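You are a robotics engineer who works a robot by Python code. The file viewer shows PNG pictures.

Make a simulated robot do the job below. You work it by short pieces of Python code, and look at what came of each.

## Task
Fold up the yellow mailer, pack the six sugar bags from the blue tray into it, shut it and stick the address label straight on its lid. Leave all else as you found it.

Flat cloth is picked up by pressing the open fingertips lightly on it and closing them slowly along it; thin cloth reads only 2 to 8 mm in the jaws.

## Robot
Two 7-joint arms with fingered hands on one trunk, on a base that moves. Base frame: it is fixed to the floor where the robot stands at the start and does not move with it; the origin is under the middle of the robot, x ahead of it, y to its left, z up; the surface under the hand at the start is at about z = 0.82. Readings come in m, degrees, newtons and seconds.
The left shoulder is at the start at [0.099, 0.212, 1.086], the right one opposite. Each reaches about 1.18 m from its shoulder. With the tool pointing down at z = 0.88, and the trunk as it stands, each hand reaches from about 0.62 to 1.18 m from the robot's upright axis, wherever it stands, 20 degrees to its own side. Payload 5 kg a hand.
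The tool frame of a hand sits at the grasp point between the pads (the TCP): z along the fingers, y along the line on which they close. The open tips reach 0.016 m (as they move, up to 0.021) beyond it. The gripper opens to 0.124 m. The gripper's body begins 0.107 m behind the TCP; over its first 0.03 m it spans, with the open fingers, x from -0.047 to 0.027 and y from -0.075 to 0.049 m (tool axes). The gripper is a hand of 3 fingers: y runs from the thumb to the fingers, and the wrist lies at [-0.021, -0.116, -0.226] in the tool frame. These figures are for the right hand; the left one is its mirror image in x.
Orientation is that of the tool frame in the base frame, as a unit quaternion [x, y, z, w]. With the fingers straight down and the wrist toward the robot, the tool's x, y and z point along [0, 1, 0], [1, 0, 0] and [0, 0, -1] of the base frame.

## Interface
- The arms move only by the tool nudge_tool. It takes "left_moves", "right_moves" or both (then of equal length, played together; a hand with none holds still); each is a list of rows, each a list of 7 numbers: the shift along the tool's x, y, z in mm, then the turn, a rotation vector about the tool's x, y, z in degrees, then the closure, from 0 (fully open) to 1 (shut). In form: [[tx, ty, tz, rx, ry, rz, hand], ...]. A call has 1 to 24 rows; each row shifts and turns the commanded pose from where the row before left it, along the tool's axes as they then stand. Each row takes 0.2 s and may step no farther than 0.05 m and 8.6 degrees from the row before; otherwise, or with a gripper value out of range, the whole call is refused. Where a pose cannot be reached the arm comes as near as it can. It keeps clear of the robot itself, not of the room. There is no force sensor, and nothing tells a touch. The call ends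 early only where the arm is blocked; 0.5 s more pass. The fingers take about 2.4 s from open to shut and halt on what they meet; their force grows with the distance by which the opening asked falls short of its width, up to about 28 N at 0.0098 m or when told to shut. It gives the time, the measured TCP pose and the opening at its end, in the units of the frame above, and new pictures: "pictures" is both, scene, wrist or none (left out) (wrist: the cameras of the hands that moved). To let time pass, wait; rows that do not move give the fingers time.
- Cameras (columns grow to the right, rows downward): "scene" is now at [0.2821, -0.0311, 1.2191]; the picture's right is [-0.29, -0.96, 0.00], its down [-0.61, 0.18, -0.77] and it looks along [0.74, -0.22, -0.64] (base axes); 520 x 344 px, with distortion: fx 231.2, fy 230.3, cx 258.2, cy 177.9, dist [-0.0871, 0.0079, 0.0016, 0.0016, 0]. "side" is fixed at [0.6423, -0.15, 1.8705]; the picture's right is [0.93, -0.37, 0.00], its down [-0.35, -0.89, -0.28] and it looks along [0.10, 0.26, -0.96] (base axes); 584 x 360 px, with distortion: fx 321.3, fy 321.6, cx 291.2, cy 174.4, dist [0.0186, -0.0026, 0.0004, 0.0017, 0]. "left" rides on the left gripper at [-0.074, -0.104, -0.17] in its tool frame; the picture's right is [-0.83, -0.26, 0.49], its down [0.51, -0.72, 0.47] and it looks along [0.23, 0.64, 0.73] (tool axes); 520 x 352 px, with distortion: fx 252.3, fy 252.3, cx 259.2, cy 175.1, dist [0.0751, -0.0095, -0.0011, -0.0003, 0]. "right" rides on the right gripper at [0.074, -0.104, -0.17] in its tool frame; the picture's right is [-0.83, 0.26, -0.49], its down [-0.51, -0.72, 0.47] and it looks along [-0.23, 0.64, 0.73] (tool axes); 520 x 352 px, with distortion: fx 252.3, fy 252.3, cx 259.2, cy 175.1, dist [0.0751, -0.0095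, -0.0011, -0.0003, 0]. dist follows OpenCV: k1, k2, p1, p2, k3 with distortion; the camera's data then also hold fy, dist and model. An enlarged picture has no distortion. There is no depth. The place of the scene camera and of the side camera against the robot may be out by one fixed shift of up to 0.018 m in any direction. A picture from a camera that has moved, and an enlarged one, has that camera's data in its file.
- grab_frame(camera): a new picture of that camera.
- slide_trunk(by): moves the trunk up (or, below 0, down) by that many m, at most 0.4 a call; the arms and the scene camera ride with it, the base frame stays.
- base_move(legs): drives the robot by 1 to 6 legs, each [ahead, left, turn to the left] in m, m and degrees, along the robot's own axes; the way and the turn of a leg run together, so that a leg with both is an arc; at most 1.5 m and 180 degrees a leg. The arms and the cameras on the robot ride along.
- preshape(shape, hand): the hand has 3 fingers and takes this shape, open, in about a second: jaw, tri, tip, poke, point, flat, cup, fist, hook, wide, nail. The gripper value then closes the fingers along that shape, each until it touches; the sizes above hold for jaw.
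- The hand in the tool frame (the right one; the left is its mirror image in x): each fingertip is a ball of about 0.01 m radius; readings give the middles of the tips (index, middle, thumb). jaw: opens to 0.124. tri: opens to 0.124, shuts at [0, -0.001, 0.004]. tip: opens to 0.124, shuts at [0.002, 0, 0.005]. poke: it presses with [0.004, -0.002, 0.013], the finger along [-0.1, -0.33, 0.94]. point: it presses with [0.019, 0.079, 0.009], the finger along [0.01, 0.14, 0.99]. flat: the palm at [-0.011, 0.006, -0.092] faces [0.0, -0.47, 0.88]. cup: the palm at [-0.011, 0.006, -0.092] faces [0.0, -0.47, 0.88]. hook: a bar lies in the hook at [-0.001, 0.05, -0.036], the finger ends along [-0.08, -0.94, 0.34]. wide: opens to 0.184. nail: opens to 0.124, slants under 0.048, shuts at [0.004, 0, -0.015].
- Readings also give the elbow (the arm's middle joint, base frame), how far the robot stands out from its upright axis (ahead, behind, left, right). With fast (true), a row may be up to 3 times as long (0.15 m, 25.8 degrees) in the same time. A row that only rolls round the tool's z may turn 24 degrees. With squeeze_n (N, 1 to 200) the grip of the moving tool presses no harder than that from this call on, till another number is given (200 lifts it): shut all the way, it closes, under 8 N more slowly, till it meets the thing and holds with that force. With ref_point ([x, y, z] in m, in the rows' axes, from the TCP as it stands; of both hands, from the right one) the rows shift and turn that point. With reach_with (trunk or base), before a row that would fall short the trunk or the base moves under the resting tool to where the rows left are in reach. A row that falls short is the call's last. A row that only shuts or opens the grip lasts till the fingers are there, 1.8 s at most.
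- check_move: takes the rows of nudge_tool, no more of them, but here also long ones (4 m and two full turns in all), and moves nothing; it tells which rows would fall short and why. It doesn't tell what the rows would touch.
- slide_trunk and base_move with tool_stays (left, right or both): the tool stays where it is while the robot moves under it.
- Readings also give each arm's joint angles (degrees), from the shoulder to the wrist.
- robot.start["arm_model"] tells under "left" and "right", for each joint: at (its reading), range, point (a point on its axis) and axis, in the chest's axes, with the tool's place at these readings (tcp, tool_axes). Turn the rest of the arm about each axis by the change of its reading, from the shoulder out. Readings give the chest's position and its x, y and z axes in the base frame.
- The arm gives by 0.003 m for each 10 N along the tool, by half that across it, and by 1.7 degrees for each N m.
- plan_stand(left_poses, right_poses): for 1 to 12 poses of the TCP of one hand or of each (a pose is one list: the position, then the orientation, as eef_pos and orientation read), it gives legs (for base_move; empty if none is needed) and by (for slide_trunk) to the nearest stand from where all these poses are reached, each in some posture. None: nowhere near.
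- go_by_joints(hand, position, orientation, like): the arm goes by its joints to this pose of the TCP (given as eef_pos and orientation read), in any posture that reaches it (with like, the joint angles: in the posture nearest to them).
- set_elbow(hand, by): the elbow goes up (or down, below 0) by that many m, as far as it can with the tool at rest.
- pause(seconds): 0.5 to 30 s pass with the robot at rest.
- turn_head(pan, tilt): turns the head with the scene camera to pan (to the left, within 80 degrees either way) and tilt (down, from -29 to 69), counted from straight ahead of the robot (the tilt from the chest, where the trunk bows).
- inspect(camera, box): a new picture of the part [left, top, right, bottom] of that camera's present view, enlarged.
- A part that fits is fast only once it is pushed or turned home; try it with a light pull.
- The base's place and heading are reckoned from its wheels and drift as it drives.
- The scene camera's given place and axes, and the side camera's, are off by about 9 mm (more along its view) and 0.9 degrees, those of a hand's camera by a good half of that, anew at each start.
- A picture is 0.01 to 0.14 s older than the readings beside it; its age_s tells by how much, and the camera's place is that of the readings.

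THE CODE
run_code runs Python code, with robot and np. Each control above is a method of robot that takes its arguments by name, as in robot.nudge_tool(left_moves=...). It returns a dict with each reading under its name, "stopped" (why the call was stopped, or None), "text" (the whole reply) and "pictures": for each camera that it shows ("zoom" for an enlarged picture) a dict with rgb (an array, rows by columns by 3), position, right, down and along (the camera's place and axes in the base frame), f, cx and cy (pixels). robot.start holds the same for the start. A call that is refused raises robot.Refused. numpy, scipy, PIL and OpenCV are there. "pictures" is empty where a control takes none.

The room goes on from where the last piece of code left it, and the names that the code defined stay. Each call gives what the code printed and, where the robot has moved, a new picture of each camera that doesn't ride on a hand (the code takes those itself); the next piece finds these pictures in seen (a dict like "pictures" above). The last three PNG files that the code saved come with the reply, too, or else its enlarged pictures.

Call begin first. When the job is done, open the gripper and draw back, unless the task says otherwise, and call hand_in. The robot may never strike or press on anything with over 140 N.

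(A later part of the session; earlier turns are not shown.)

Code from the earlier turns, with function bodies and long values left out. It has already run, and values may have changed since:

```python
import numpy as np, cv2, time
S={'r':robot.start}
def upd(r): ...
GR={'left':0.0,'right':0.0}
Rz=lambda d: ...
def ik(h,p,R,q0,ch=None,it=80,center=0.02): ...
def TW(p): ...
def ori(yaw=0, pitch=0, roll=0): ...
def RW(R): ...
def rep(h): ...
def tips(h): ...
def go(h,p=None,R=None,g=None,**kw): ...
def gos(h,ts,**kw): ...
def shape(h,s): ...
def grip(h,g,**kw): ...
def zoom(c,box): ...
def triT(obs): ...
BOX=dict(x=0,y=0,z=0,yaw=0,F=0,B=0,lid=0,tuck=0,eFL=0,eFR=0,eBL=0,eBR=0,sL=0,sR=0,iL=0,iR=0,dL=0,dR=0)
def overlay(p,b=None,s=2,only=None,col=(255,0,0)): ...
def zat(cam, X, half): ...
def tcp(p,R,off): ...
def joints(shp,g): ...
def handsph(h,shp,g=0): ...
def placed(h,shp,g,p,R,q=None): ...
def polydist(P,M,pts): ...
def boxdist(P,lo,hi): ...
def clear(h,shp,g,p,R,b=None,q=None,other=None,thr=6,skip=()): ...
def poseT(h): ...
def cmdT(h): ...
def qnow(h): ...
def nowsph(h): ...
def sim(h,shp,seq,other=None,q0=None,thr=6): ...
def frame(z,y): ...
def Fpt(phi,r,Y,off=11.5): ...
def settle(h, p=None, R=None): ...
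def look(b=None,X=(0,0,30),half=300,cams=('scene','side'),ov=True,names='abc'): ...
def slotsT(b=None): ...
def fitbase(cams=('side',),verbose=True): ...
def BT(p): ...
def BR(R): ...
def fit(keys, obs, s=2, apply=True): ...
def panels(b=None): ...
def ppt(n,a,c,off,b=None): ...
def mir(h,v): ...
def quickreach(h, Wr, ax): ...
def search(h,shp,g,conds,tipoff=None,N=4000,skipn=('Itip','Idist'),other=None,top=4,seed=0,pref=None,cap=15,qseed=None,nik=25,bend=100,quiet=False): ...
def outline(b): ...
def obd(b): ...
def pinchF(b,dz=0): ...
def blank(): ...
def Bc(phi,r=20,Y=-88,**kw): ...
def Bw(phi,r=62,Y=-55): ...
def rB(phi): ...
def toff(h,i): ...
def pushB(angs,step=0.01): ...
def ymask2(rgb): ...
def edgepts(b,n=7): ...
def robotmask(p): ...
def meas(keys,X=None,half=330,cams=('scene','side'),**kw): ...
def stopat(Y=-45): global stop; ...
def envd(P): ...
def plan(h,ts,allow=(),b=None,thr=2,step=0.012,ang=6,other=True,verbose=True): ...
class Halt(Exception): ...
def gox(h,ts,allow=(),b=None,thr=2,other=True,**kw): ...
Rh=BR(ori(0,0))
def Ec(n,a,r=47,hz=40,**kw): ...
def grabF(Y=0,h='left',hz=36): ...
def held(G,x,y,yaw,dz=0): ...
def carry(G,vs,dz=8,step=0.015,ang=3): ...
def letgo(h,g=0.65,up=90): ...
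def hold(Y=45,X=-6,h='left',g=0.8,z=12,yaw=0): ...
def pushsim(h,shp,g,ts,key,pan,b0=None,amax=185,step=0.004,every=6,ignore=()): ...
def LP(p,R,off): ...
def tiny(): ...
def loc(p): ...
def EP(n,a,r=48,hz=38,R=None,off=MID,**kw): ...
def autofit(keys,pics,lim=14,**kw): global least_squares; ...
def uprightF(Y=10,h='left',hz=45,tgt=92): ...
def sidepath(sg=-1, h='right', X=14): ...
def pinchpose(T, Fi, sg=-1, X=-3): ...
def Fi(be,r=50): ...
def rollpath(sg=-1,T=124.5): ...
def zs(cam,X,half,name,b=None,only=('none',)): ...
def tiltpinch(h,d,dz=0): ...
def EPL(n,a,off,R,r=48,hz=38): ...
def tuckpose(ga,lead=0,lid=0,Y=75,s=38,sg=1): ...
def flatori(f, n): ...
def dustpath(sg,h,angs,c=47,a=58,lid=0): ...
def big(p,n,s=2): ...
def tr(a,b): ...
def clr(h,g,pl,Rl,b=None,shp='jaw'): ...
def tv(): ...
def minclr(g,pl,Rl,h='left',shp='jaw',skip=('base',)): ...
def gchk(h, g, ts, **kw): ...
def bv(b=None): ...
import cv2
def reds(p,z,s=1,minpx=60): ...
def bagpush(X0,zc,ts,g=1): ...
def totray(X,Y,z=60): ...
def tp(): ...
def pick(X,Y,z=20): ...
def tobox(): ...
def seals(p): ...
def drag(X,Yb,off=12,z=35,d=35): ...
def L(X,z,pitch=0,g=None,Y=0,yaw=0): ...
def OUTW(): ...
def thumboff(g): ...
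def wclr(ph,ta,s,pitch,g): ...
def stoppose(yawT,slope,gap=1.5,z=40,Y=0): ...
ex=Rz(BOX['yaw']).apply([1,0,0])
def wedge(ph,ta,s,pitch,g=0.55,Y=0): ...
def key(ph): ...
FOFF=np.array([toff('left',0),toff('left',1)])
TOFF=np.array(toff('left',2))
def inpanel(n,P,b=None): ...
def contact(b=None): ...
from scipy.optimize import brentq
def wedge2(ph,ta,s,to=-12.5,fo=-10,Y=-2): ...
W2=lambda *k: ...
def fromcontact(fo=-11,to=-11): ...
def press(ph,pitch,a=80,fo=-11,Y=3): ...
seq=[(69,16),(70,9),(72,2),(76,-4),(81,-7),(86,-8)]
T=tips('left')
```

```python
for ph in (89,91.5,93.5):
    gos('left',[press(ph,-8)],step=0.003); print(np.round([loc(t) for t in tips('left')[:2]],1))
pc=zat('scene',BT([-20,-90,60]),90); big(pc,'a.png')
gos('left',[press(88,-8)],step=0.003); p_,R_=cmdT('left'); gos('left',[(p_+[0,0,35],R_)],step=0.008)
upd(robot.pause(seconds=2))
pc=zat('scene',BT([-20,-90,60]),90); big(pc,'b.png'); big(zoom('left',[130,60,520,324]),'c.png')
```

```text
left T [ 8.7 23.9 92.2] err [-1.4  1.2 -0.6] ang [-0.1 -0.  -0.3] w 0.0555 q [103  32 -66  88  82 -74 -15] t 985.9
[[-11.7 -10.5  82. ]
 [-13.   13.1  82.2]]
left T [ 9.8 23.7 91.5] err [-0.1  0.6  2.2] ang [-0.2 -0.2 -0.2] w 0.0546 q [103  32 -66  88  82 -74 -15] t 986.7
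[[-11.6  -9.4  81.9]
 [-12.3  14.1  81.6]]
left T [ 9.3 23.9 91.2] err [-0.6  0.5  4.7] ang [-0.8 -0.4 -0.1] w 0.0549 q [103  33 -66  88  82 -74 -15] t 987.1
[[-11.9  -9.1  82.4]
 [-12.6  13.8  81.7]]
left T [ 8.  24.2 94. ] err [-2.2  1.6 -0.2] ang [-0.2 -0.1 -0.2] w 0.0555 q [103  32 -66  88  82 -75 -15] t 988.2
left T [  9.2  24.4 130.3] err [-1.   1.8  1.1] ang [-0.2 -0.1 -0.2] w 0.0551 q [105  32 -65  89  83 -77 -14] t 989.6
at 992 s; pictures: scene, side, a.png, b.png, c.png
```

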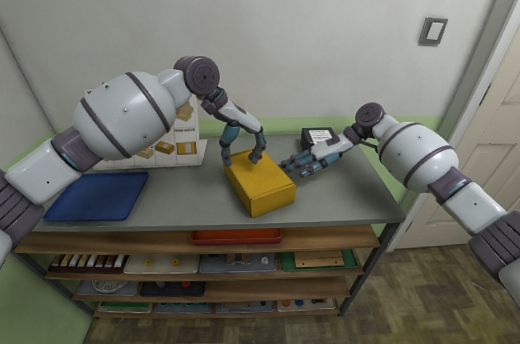

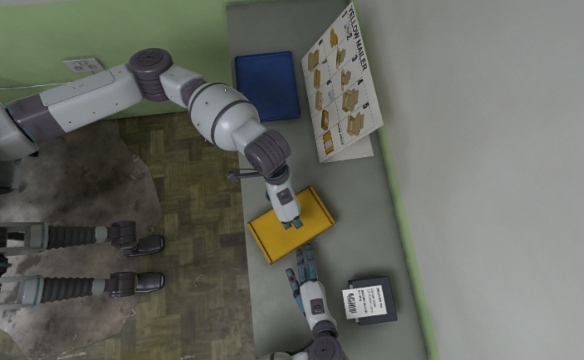

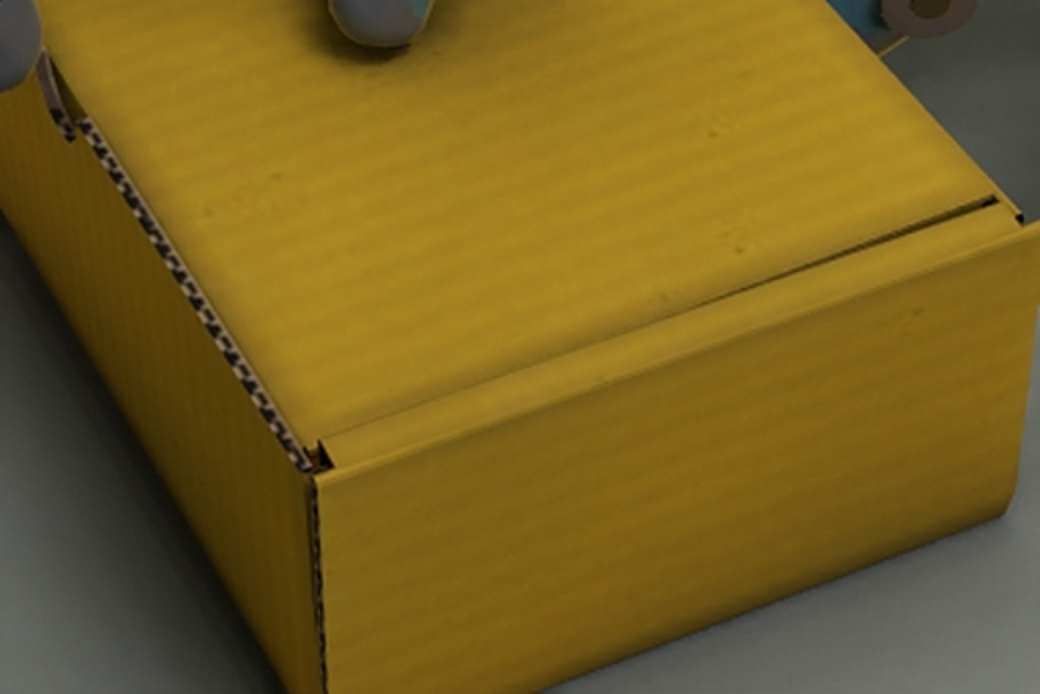

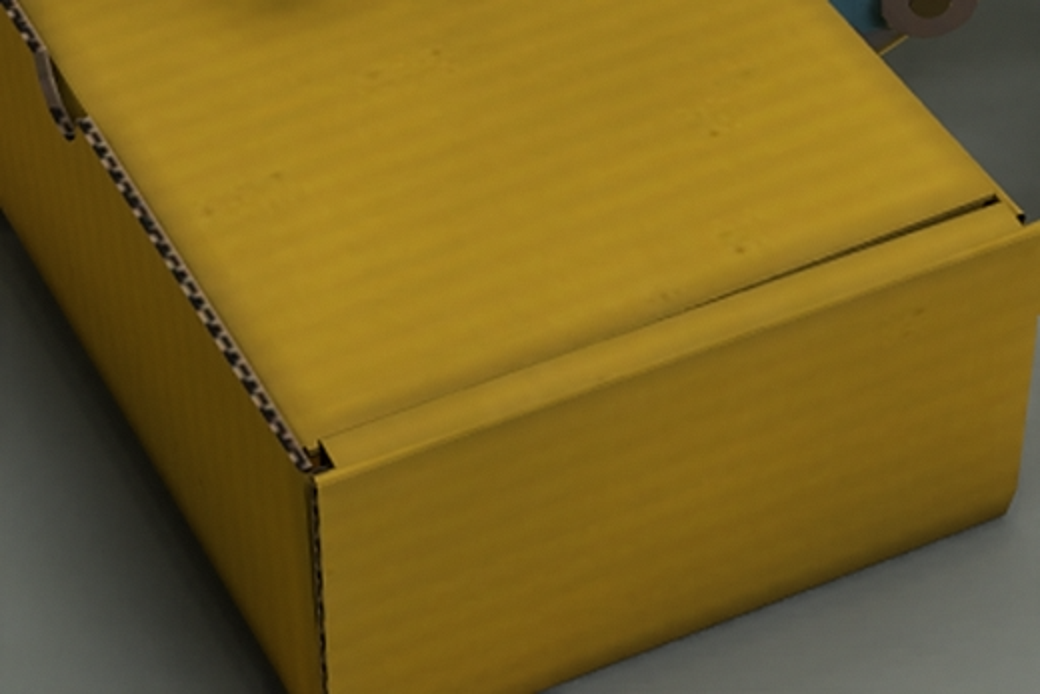

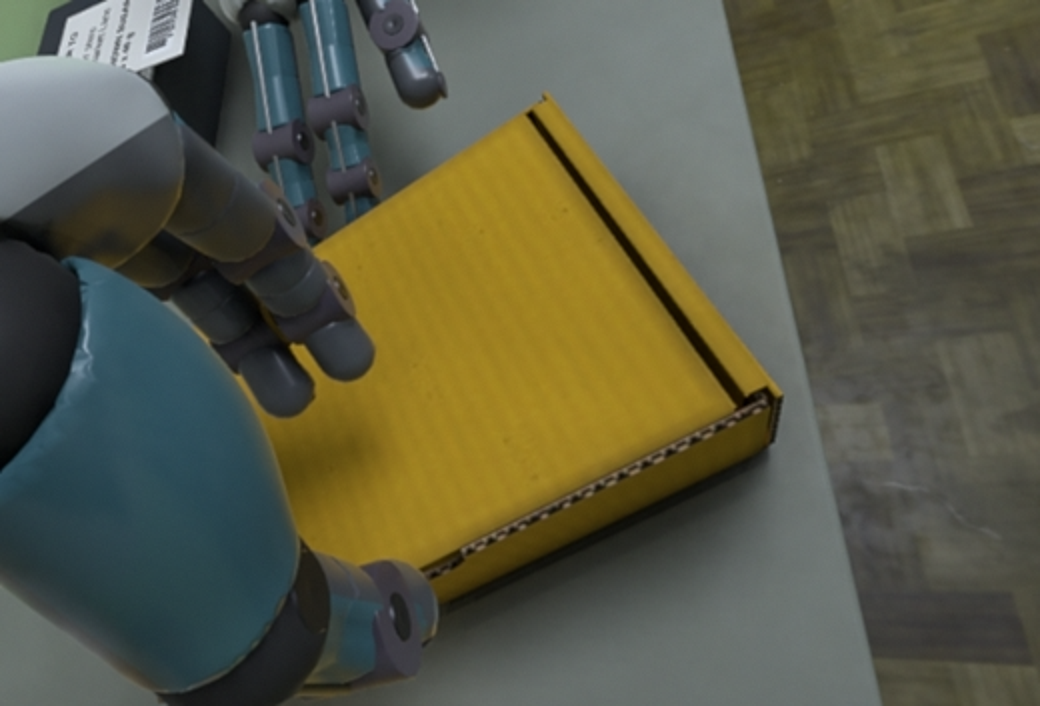

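```python
BOX.update(lid=91,tuck=88)
gox('left',[L(-90,170,0),([-160,260,200],ori(-50,0))],step=0.035)
pr,Rr_=cmdT('right')
gos('right',[(pr+20*ex,Rr_)],step=0.01); gox('right',[(pr+30*ex+[-60,-20,80],Rr_),([-150,-340,190],ori(45,0))],step=0.035)
shape('right','jaw')
meas(['x','y','yaw'],BT([0,0,60]),170)
big(zoom('scene',[80,78,212,172]),'a.png'); big(zoom('scene',[168,134,206,162]),'b.png'); big(zat('side',[220,-265,80],130),'c.png')
```

```text
left T [-162.3  262.9  199.1] err [-2.3  2.9 -0.9] ang [-0.4  0.2 -0.2] w 0.0548 q [ 95  72 -52 120  94 -68  -5] t 994.7
right T [  69.  -236.     2.2] err [-3.2  1.2  2.5] ang [ 0.4  0.4 -0.2] w 0.119 q [ 90  34 -47  61  99 -84 -73] t 995.6
right T [-152.  -339.3  192.7] err [-2.   0.7  2.7] ang [ 0.3  0.4 -0.2] w 0.119 q [ 83  72 -38 118  91 -71  -5] t 998.3
x=29.4(0.3) y=-17.6(0.2) yaw=-66.0(0.1) med res 0.76 n 326
at 999 s; pictures: scene, side, a.png, b.png, c.png
```

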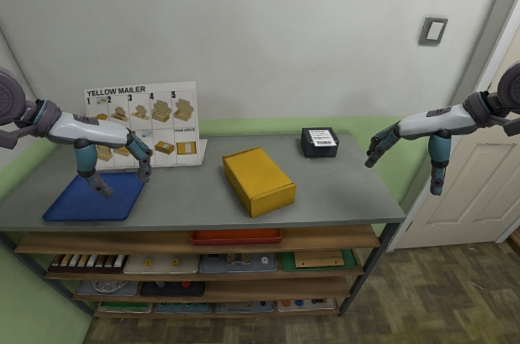

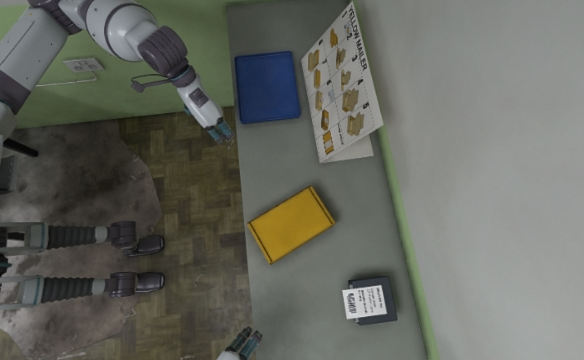

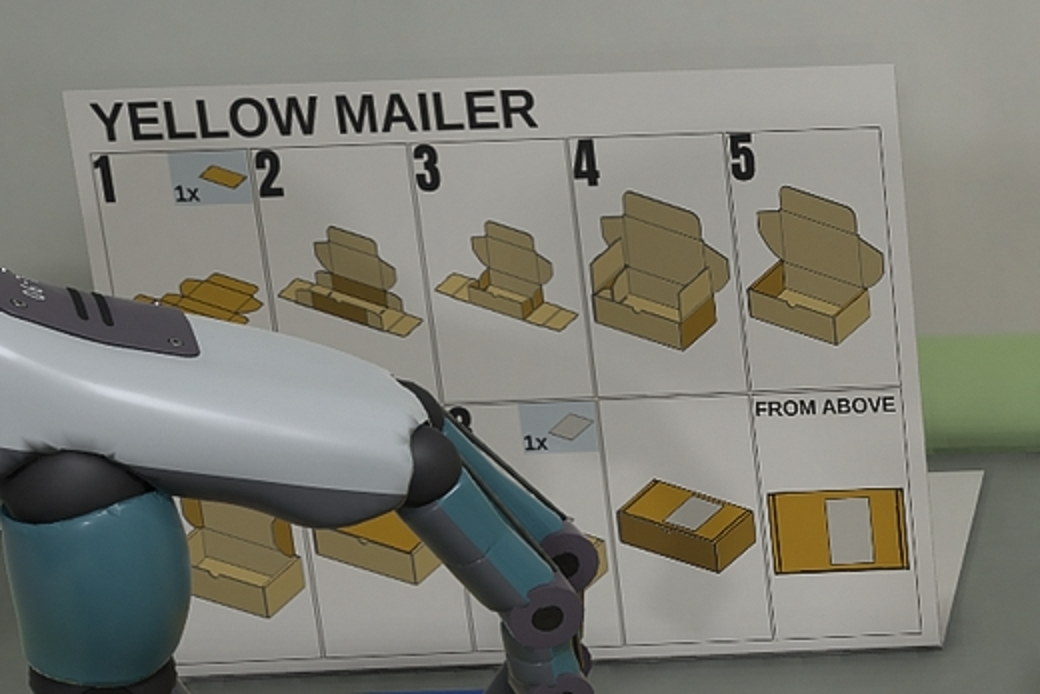

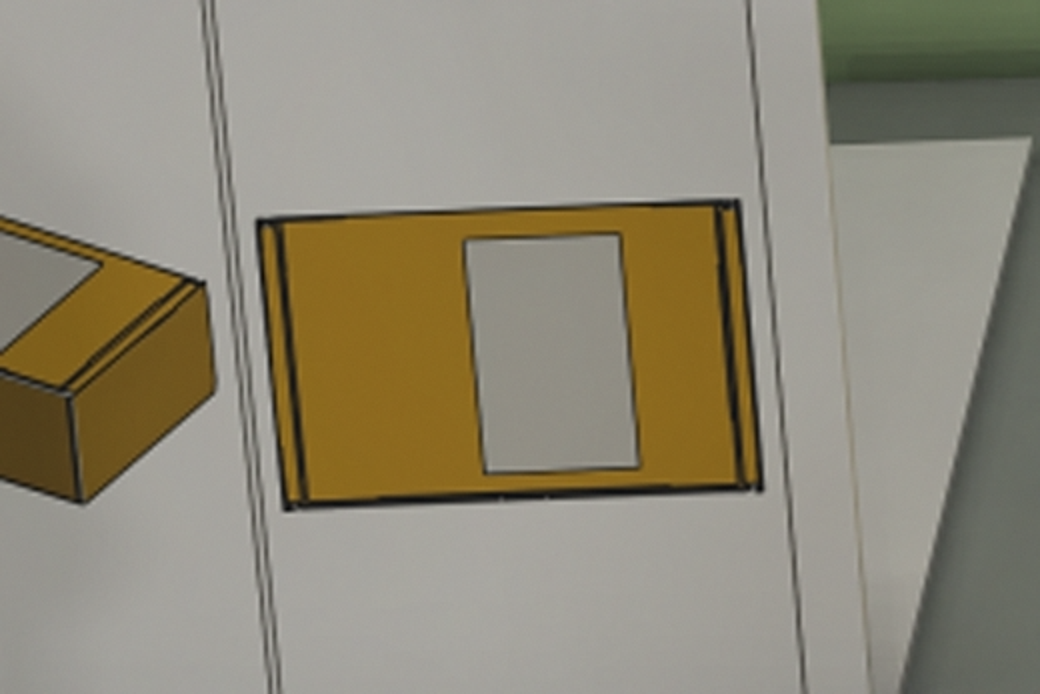

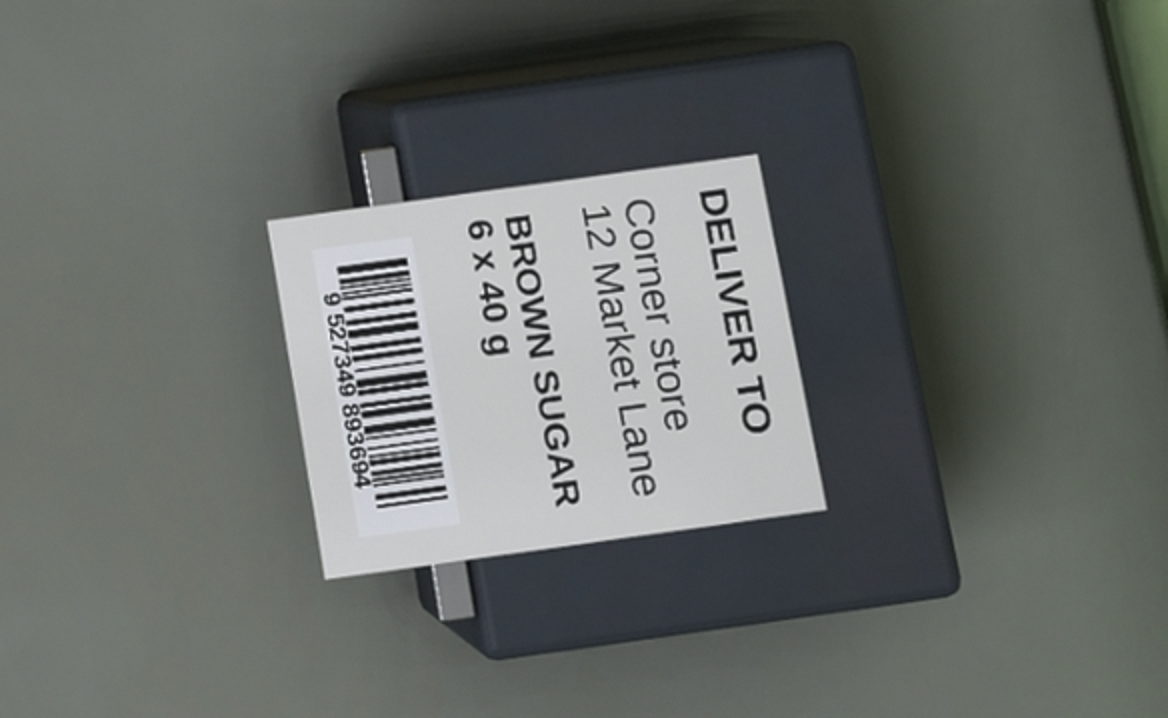

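```python
H=cv2.getPerspectiveTransform(np.float32([(258,218),(738,200),(763,491),(285,511)]),np.float32([(72,116),(72,-116),(-72,-116),(-72,116)]))
print(np.round(cv2.perspectiveTransform(np.float32([[(464,239),(621,232),(640,467),(485,474)]]),H),1))
pd_=zat('side',[220,-265,80],130); ps_=zat('scene',[210,-265,65],90); big(ps_,'a.png')
for yaw in (0,15,30):
  for al in (0,10,25):
    a=np.radians(al); Ry=Rz(yaw); R=Ry*frame([np.cos(a),0,-np.sin(a)],[-np.sin(a),0,-np.cos(a)])
    for like in ([60,40,0,110,170,-30,60],[60,40,-20,90,100,-20,150],[60,40,-20,90,-100,30,-30],[40,40,0,80,0,0,-100],[40,40,0,80,90,40,-150]):
        q,e,m=ik('right',TW([165,-265,77]),RW(R),like,it=150)
        if e<1e-3: print(yaw,al,np.round(q),round(m))
print([ (j['range']) for j in robot.start['arm_model']['right']['joints']] if 'joints' in robot.start['arm_model']['right'] else robot.start['arm_model']['right'].keys())
```

```text
[[[ 57.9  18.1]
  [ 58.5 -58. ]
  [-57.6 -57.2]
  [-57.9  18.1]]]
0 0 [ 65. -19.  21.  96. -10. -71. 157.] 4
0 0 [ 102.   47.  -84.   96. -152.   54.   68.] 12
0 0 [ 102.   47.  -84.   96.   28.  -54. -112.] 48
0 10 [ 71. -21.  25.  93. 162.  81. -25.] 2
0 10 [ 70. -19.  23.  93. -16. -82. 157.] 4
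0 10 [ 109.   45.  -88.   93. -136.   58.   61.] 28
0 10 [ 108.   45.  -86.   93.   44.  -58. -120.] 51
0 25 [ 79. -21.  28.  85. -27. -94. 156.] 2
0 25 [ 114.   42.  -89.   85. -116.   66.   49.] 48
0 25 [ 113.   42.  -87.   85.   63.  -67. -132.] 40
0 25 [ 113.   42.  -87.   85.   63.  -67. -132.] 40
15 0 [ 65. -12.  21.  95.   7. -78. 146.] 11
15 0 [  89.   49.  -65.   95. -140.   45.   38.] 24
15 0 [ 110.   51.  -94.   95.   40.  -36. -125.] 47
15 10 [ 70. -13.  22.  92.  -1. -88. 146.] 10
15 10 [ 103.   49.  -79.   92. -126.   50.   37.] 38
15 10 [ 113.   49.  -94.   92.   56.  -44. -138.] 34
15 25 [  79.  -16.   27.   85.  -16. -100.  143.] 7
15 25 [ 110.   45.  -84.   85. -110.   63.   28.] 52
15 25 [ 114.   45.  -89.   85.   72.  -61. -151.] 21
15 25 [ 114.   45.  -89.   85.   72.  -61. -151.] 21
30 0 [ 142.   40. -147.   90.  149.    5.  145.] 0
30 0 [ 66.  -2.  18.  90.  25. -84. 138.] 21
30 0 [  90.   51.  -66.   90. -115.   37.    8.] 49
30 0 [ 126.   51. -118.   90.   68.  -15. -150.] 22
30 0 [ 125.   51. -117.   90.   68.  -15. -151.] 21
30 10 [ 70.  -3.  18.  88.  16. -93. 139.] 20
30 10 [  99.   50.  -73.   88. -109.   46.    8.] 55
30 10 [ 114.   51.  -95.   88.   78.  -36. -168.] 4
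30 10 [ 114.   51.  -95.   88.   78.  -36. -168.] 4
30 25 [  75.   11.   -2.   82.   26. -100.  156.] 15
30 25 [  78.   -8.   22.   82.   -2. -105.  135.] 10
30 25 [ 108.   46.  -80.   82. -102.   62.    6.] 53
dict_keys(['at', 'range', 'point', 'axis', 'slides', 'tcp', 'tool_axes'])
at 999 s; pictures: a.png
```

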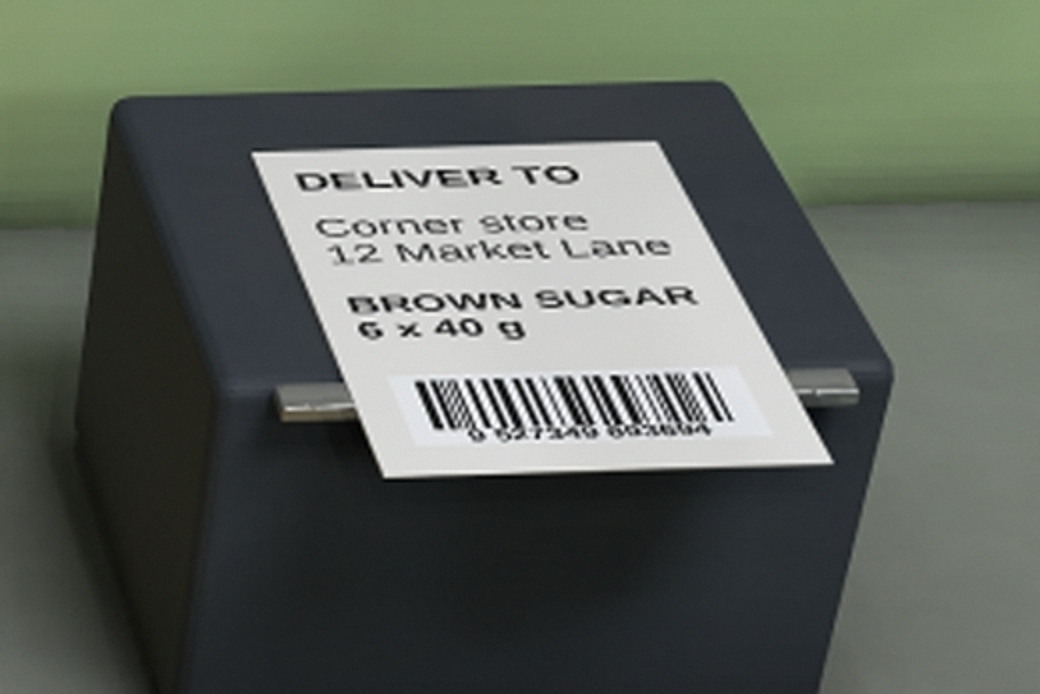

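```python
def tr2(a,b): return triT([(pd_,np.array(a)/2),(ps_,np.array(b)/2)])
for n,a,b in [('nL',(267,220),(384,478)),('nR',(325,579),(834,463)),('fL',(758,154),(251,152)),('fR',(827,509),(657,141)),('barL',(361,150),(280,406)),('barR',(441,620),(860,388)),('bodyfR',(487,652),(888,362)),('bodyfL',(397,108),(220,380))]:
    print(n,tr2(a,b))
print(robot.start['arm_model']['right']['range'])
N,P,Rr=handsph('right','jaw',0.75); print([(str(n),np.round(p).astype(int).tolist(),round(r)) for n,p,r in zip(N,P,Rr)])
```

```text
nL (array([ 153.9, -226.4,   75. ]), array([0.2, 0.1]))
nR (array([ 153.7, -302. ,   75.5]), array([0.2, 0.2]))
fL (array([ 267.2, -226.3,   75.9]), array([0.8, 0.8]))
fR (array([ 267. , -301.8,   76. ]), array([0.3, 0.2]))
barL (array([ 177.8, -214. ,   75. ]), array([0.9, 1.1]))
barR (array([ 177.6, -313.4,   75.5]), array([0.2, 0.2]))
bodyfR (array([ 186.6, -321.1,   75.1]), array([0.2, 0.1]))
bodyfL (array([ 187.7, -205.8,   74.6]), array([1.5, 1.8]))
[[-66.0, 170.0], [-23.0, 147.0], [-147.0, 147.0], [2.0, 144.0], [-164.0, 164.0], [-115.0, 115.0], [-172.0, 172.0]]
[('Iprox', [12, 42, -98], 12), ('Iprox', [12, 42, -90], 12), ('Iprox', [12, 42, -83], 12), ('Iprox', [12, 42, -76], 12), ('Iprox', [12, 42, -68], 12), ('Iprox', [11, 42, -60], 12), ('Iprox', [11, 42, -53], 12), ('Iprox', [11, 43, -46], 12), ('Iprox', [11, 43, -38], 12), ('Imid', [11, 43, -38], 11), ('Imid', [11, 40, -30], 11), ('Imid', [10, 38, -22], 11), ('Imid', [10, 35, -15], 11), ('Imid', [10, 33, -7], 11), ('Idist', [10, 33, -7], 10), ('Idist', [9, 28, -1], 10), ('Itip', [8, 23, 5], 10), ('Mprox', [-18, 42, -98], 12), ('Mprox', [-18, 44, -91], 12), ('Mprox', [-18, 46, -84], 12), ('Mprox', [-18, 48, -76], 12), ('Mprox', [-18, 50, -69], 12), ('Mprox', [-18, 52, -62], 12), ('Mprox', [-18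, 54, -55], 12), ('Mprox', [-18, 56, -48], 12), ('Mprox', [-18, 58, -40], 12), ('Mmid', [-18, 58, -40], 11), ('Mmid', [-18, 54, -34], 11), ('Mmid', [-18, 50, -28], 11), ('Mmid', [-17, 46, -22], 11), ('Mmid', [-17, 42, -16], 11), ('Mmid', [-17, 38, -9], 11), ('Mdist', [-17, 38, -9], 10), ('Mdist', [-16, 31, -2], 10), ('Mtip', [-15, 24, 5], 10), ('Tmeta', [8, -34, -121], 18), ('Tmeta', [8, -35, -113], 18), ('Tmeta', [7, -35, -106], 17), ('Tmeta', [7, -36, -98], 17), ('Tmeta', [6, -36, -90], 16), ('Tmeta', [6, -37, -83], 16), ('Tmeta', [6, -38, -75], 16), ('Tmeta', [5, -38, -67], 15), ('Tmeta', [5, -39, -60], 15), ('Tprox', [5, -39, -60], 12), ('Tprox', [4, -39, -51], 12), ('Tprox', [4, -39, -43], 12), ('Tprox', [3, -39, -35], 12), ('Tprox', [3, -39, -26], 12), ('Tprox', [2, -38, -18], 12), ('Tdist', [2, -38, -18], 11), ('Tdist', [1, -34, -11], 11), ('Tdist', [1, -30, -4], 10), ('Ttip', [0, -25, 3], 10), ('palm', [-21, 35, -102], 16), ('palm', [-21, 29, -106], 16), ('palm', [-21, 23, -110], 16), ('palm', [-21, 17, -113], 16), ('palm', [-21, 11, -117], 17), ('palm', [-21, 5, -121], 17), ('palm', [-21, -1, -125], 17), ('palm', [-21, -8, -128], 17), ('palm', [-21, -14, -132], 17), ('palm', [-21, -20, -136], 17), ('palm', [-21, -26, -140], 18), ('palm', [-21, -32, -143], 18), ('palm', [-21, -38, -147], 18), ('palm', [-21, -44, -151], 18), ('palm', [-4, 35, -102], 16), ('palm', [-4, 29, -106], 16), ('palm', [-5, 23, -110], 16), ('palm', [-5, 17, -113], 16), ('palm', [-6, 11, -117], 17), ('palm', [-6, 5, -121], 17), ('palm', [-7, -1, -125], 17), ('palm', [-7, -8, -128], 17), ('palm', [-8, -14, -132], 17), ('palm', [-8, -20, -136], 17), ('palm', [-9, -26, -140], 18), ('palm', [-9, -32, -143], 18), ('palm', [-10, -38, -147], 18), ('palm', [-10, -44, -151], 18), ('palm', [13, 35, -102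], 16), ('palm', [12, 29, -106], 16), ('palm', [11, 23, -110], 16), ('palm', [10, 17, -113], 16), ('palm', [9, 11, -117], 17), ('palm', [8, 5, -121], 17), ('palm', [7, -1, -125], 17), ('palm', [6, -8, -128], 17), ('palm', [5, -14, -132], 17), ('palm', [4, -20, -136], 17), ('palm', [3, -26, -140], 18), ('palm', [2, -32, -143], 18), ('palm', [1, -38, -147], 18), ('palm', [0, -44, -151], 18), ('flange', [-21, -55, -160], 26), ('flange', [-21, -61, -164], 26), ('flange', [-21, -66, -169], 26), ('flange', [-21, -72, -173], 26), ('flange', [-21, -77, -178], 26), ('flange', [-21, -83, -182], 26), ('wrist', [-21, -116, -226], 50), ('cam', [74, -104, -170], 20), ('cam', [77, -110, -178], 20), ('cam', [80, -116, -185], 20), ('cam', [70, -110, -178], 7), ('cam', [64, -106, -177], 7), ('cam', [57, -103, -177], 7), ('cam', [51, -99, -176], 7), ('cam', [45, -95, -175], 7), ('cam', [38, -92, -174], 7), ('cam', [32, -88, -174], 7), ('cam', [25, -85, -173], 7), ('cam', [19, -81, -172], 7), ('cam', [13, -77, -171], 7), ('cam', [6, -74, -171], 7), ('cam', [0, -70, -170], 7)]
at 999 s; pictures: none, as the robot has not moved
```

```python
grip('left',0.4)
b0=dict(BOX); Rh=ori(BOX['yaw']-10,0); c0=np.array([BOX['x'],BOX['y'],0])
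gox('left',[(c0+[-60,90,160],Rh),(c0+[0,0,125],Rh)],step=0.03); settle('left')
for z in (95,90,87,84):
    go('left',c0+[0,0,z],Rh,step=0.008); print(np.round([loc(t) for t in tips('left')],1).tolist())
```

```text
Traceback (most recent call last):
  File "code163", line 2, in <module>
    b0=dict(BOX); Rh=ori(BOX['yaw']-10,0); c0=np.array([BOX['x'],BOX['y'],0])
                     ~~~^^^^^^^^^^^^^^^^^
  File "code15", line 7, in ori
    return Rz(yaw)*Ry(-pitch)*Rx(roll)*RD
                   ~~^^^^^^^^
TypeError: 'scipy.spatial.transform._rotation.Rotation' object is not callable
at 1001 s; pictures: scene, side
```

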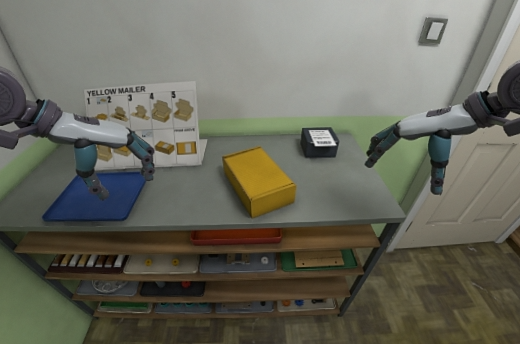

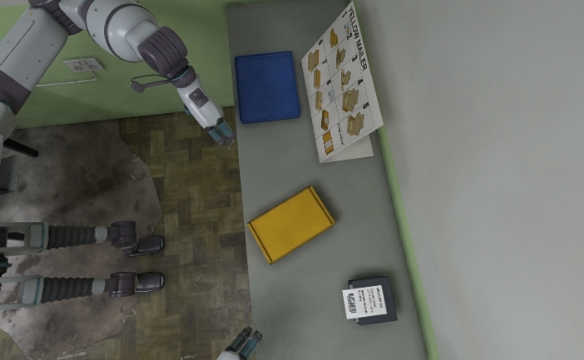

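```python
from scipy.spatial.transform import Rotation as _Rot
Ry=lambda a:_Rot.from_euler('y',a,degrees=True)
assert (ori(-50,0).inv()*cmdT('left')[1]).magnitude()<0.01; print(np.round(ori(0,20).apply([0,0,1]),2))
b0=dict(BOX); Rh=ori(BOX['yaw']-10,0); c0=np.array([BOX['x'],BOX['y'],0])
gox('left',[(c0+[-60,90,160],Rh),(c0+[0,0,125],Rh)],step=0.03); settle('left')
for z in (95,90,87,84):
    go('left',c0+[0,0,z],Rh,step=0.008); print(np.round([loc(t) for t in tips('left')],1).tolist())
```

```text
[ 0.34  0.   -0.94]
left T [ 29.2 -16.5 126.2] err [-0.2  1.2  1.2] ang [-0.1  0.4 -0.2] w 0.0736 q [104  28 -62  83  89 -74 -28] t 1003.9
left T [ 27.2 -18.4  94.6] err [-2.2 -0.8 -0.4] ang [-0.2 -0.3  0.2] w 0.0736 q [101  29 -64  83  88 -71 -29] t 1006.4
[[43.7, -19.1, 90.6], [47.5, 4.5, 89.5], [-47.7, 5.7, 90.0]]
left T [ 28.4 -18.1  90.5] err [-0.9 -0.5  0.5] ang [-0.2 -0.3  0.2] w 0.0736 q [101  29 -64  83  87 -70 -29] t 1007.0
[[43.9, -17.8, 86.5], [47.7, 5.8, 85.4], [-47.5, 7.0, 85.9]]
left T [ 28.4 -18.4  90. ] err [-1.  -0.8  3. ] ang [-0.2 -0.4  0.2] w 0.0735 q [101  29 -63  83  87 -70 -29] t 1007.4
[[44.2, -18.0, 86.1], [48.0, 5.6, 85.1], [-47.2, 6.8, 85.3]]
left T [ 28.3 -17.1  88.5] err [-1.1  0.5  4.5] ang [-0.9 -0.5  0.2] w 0.0742 q [100  29 -63  83  88 -70 -30] t 1008.1
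[[44.4, -16.6, 83.5], [48.1, 6.7, 84.4], [-48.4, 7.2, 83.2]]
at 1008 s; pictures: scene, side
```

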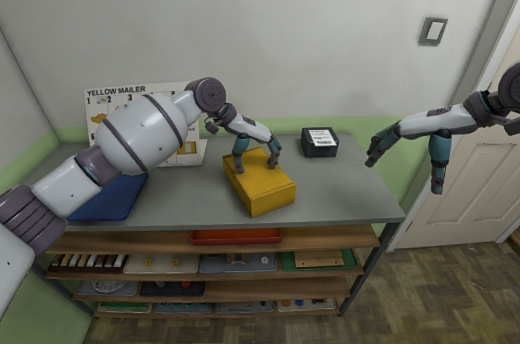

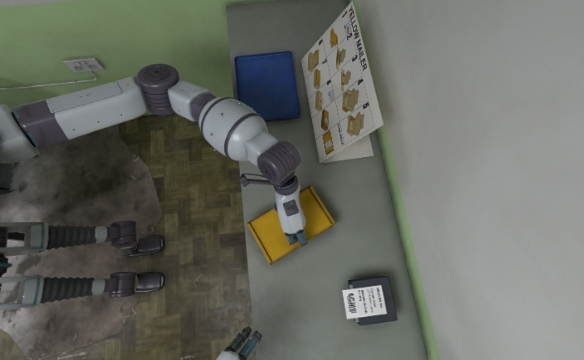

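```python
print(obd(dict(x=35,y=-28,yaw=-26)),obd(dict(x=40,y=-35,yaw=10)))
gos('left',[([35,-28,83.5],ori(b0['yaw']-10+40,0))],step=0.01,ang=3)
BOX.update(x=35,y=-28,yaw=b0['yaw']+40)
V=meas(['x','y','yaw'],BT([0,0,60]),190)
```

```text
{'disp': 108, 'board': 129, 'tray': 251, 'wall': 224} {'disp': 67, 'board': 115, 'tray': 266, 'wall': 243}
left T [ 34.3 -30.1  87.7] err [-0.7 -2.1  4.2] ang [-0.9 -0.9  0.1] w 0.0755 q [101  31 -67  95  58 -68  24] t 1011.5
x=21.0(0.6) y=-14.0(0.9) yaw=-40.0(0.6) med res 13.48 n 330
at 1011 s; pictures: scene, side, a.png, b.png
```

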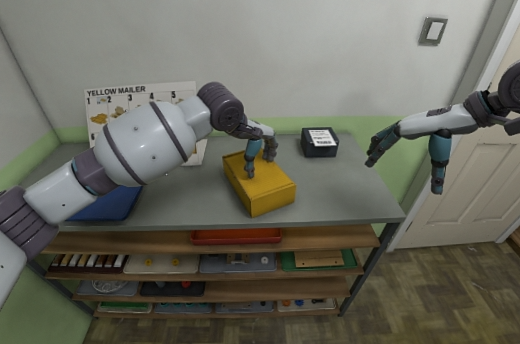

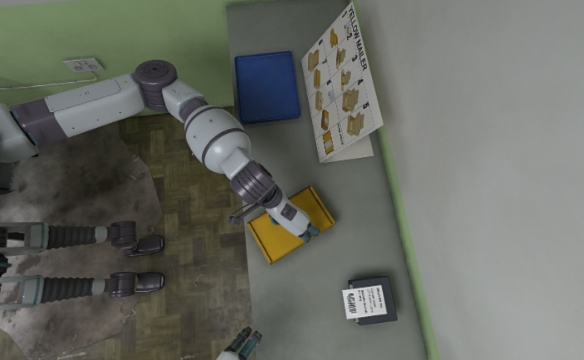

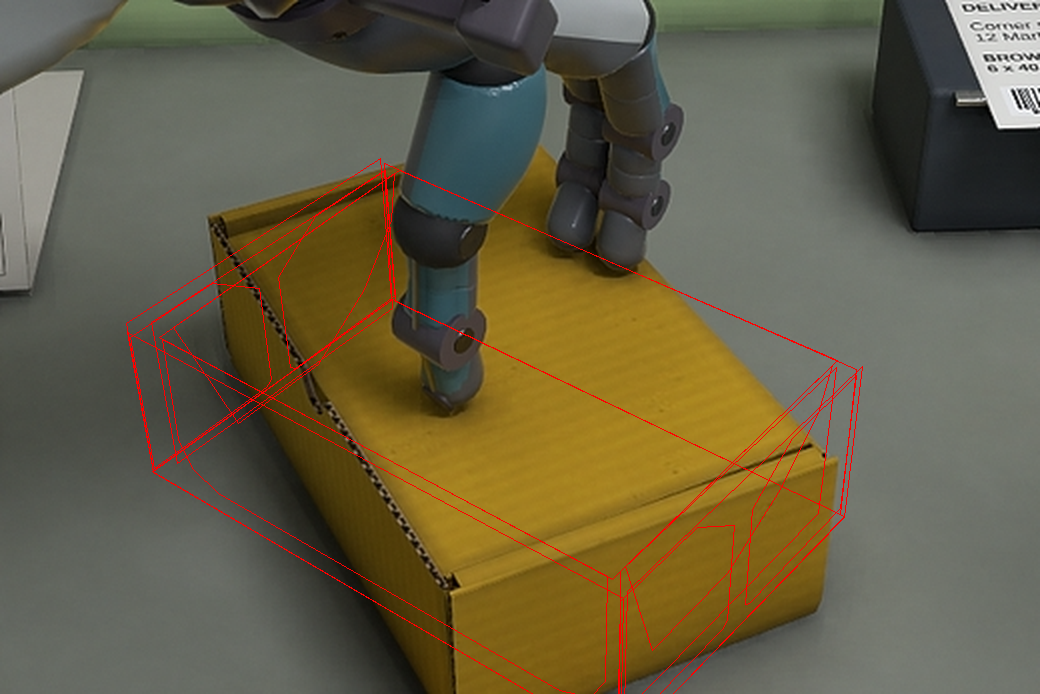

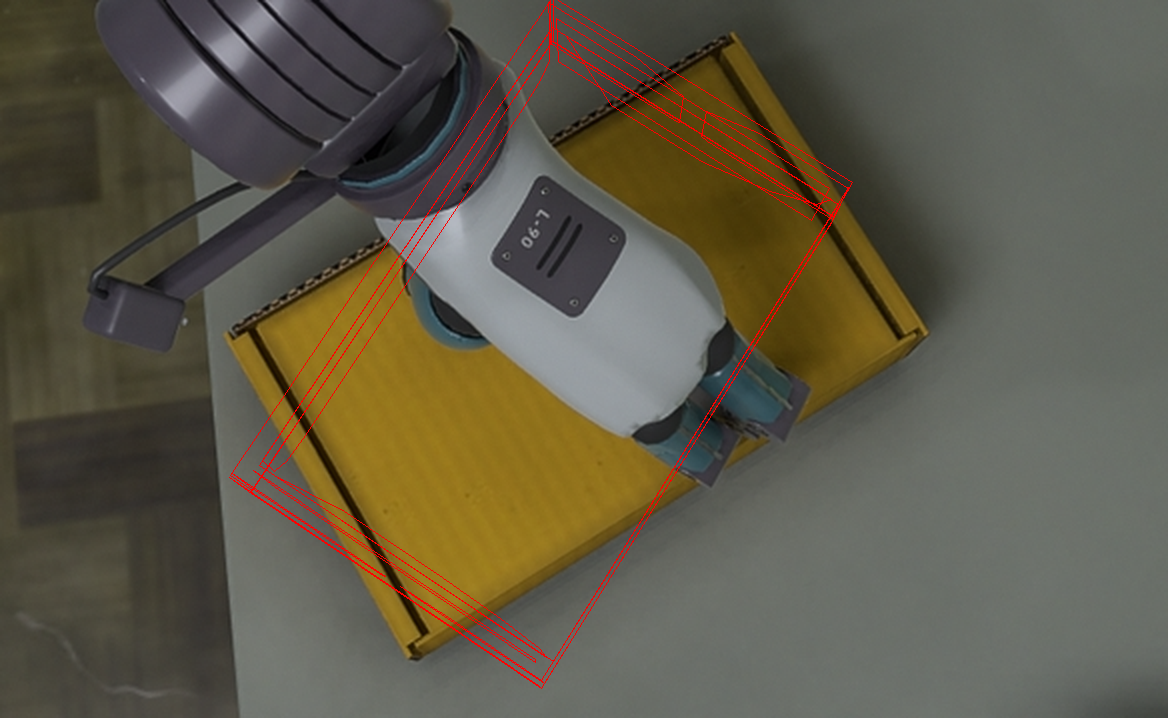

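```python
BOX.update(x=b0['x'],y=b0['y'],yaw=b0['yaw'])
p_,R_=cmdT('left'); gos('left',[(p_+[0,0,20],R_)],step=0.008); settle('left'); gox('left',[(p_+[-20,40,70],R_),([-130,200,190],ori(-50,0))],step=0.03)
V=meas(['x','y','yaw'],BT([0,0,60]),170)
big(zat('scene',BT([-20,-90,60]),90),'b.png'); big(zat('scene',BT([-10,100,65]),90),'c.png')
```

```text
left T [ 33.5 -29.5 103.5] err [-1.5 -1.5  0. ] ang [-0.2 -0.3  0.3] w 0.0749 q [102  30 -67  95  59 -70  24] t 1012.6
left T [-129.9  200.4  191.2] err [0.1 0.4 1.2] ang [-0.  -0.4 -0.1] w 0.0749 q [ 98  64 -55 118  87 -70   1] t 1016.7
x=29.5(0.3) y=-17.7(0.2) yaw=-66.0(0.1) med res 0.79 n 323
at 1017 s; pictures: scene, side, a.png, b.png, c.png
```

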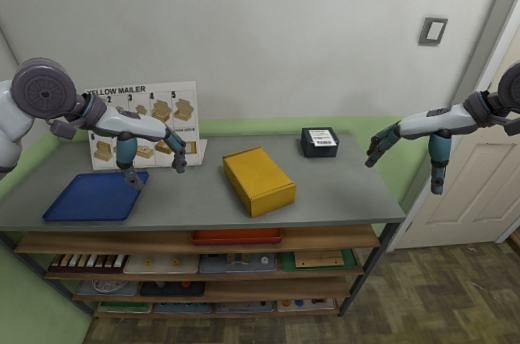

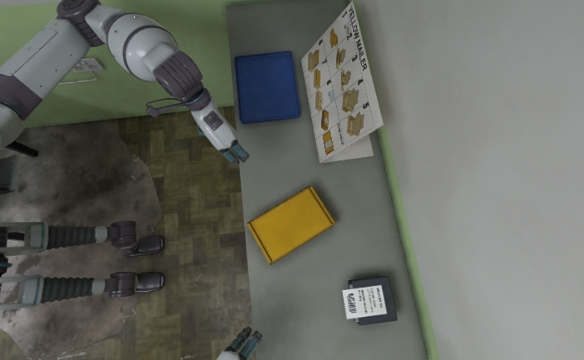

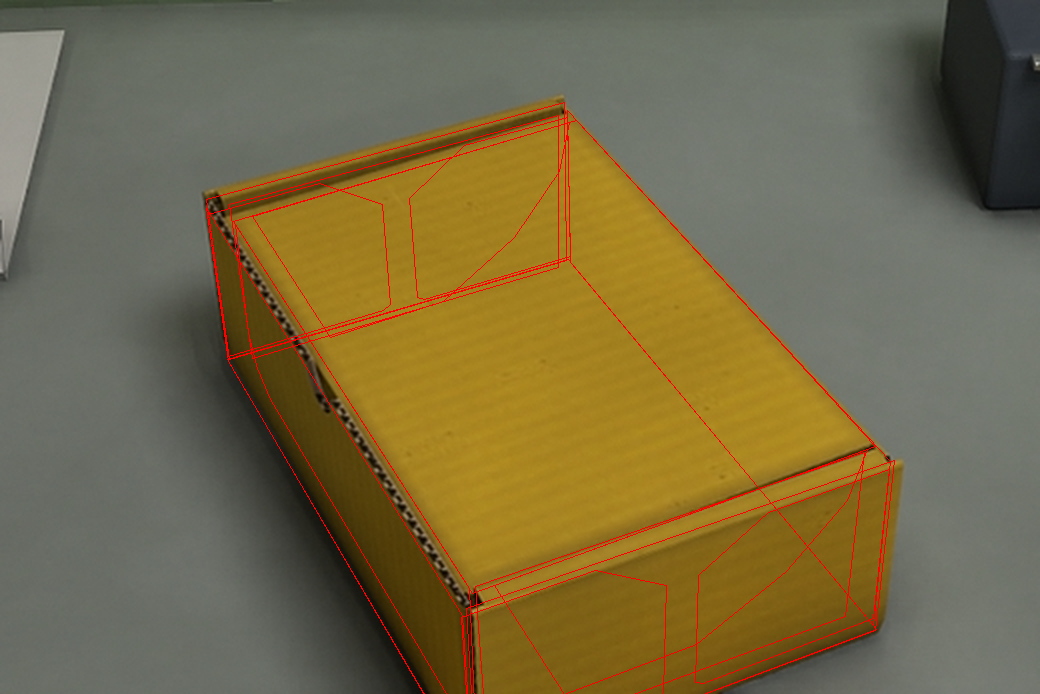

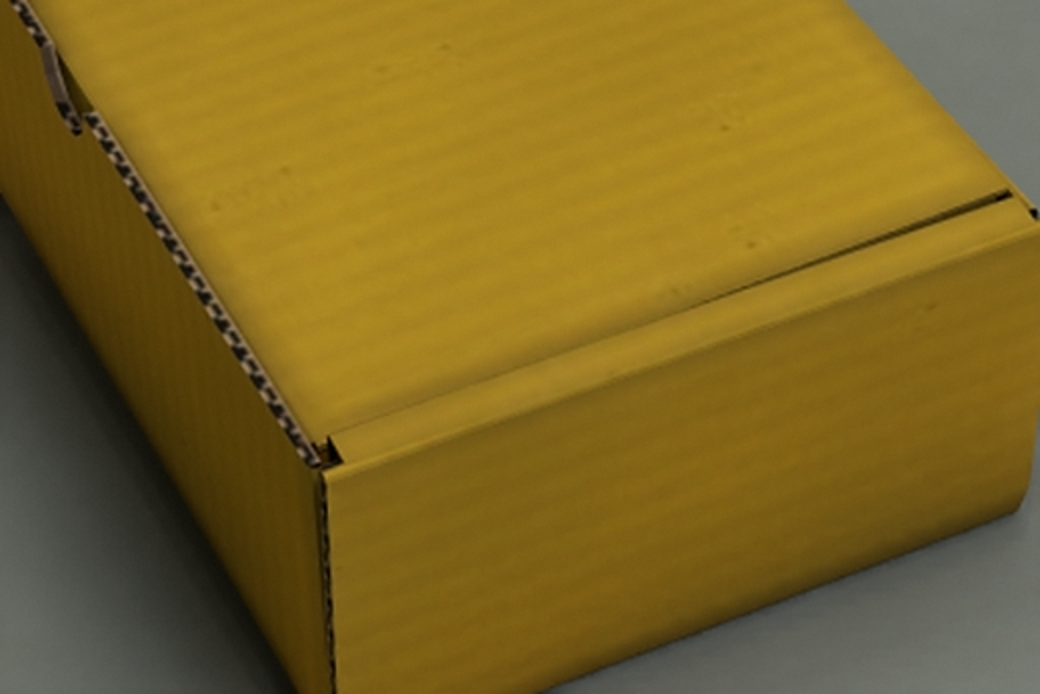

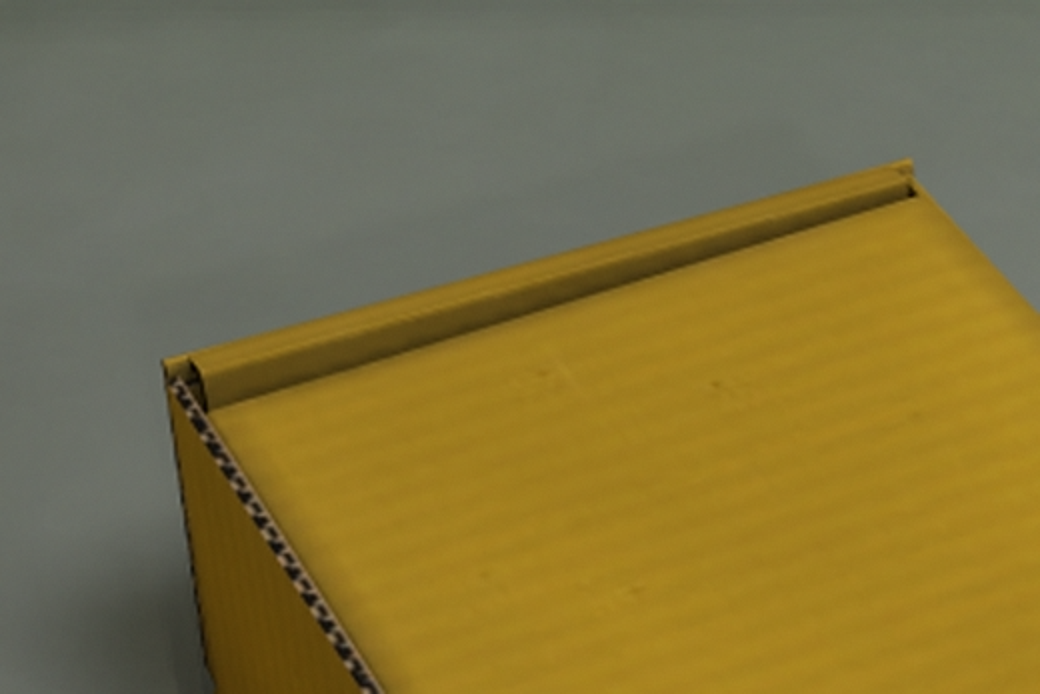

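```python
shape('left','wide'); print(GR['left'],[toff('left',i) for i in range(3)],S['r']['text'][:0]); rep('left')
Rh=BR(ori(0,0)); c0=np.array([BOX['x'],BOX['y'],0])
gos('left',[(c0+[-50,70,170],Rh),(c0+[0,0,130],Rh)],step=0.03); settle('left')
print(np.round([loc(t) for t in tips('left')],1))
V=look(None,BT([0,0,110]),220,['scene','side'])
```

```text
0.0 [array([ -8.3,  99.8, -17.5]), array([ 16.5,  97.8, -16. ]), array([   0.7, -101.7,  -17.7])] 
left T [-129.6  200.8  191.4] err [0.4 0.8 1.4] ang [ 0.1 -0.2 -0.1] w 0.1764 q [ 98  64 -55 118  87 -70   1] t 1017.6
left T [ 30.1 -16.1 129.4] err [ 0.6  1.6 -0.6] ang [ 0.1 -0.1 -0.1] w 0.1835 q [103  30 -63  87  83 -70 -16] t 1020.4
[[ 101.3   -8.8  147.4]
 [ 102.5   16.5  145.7]
 [-103.3    2.7  147.4]]
at 1021 s; pictures: scene, side, a.png, b.png
```

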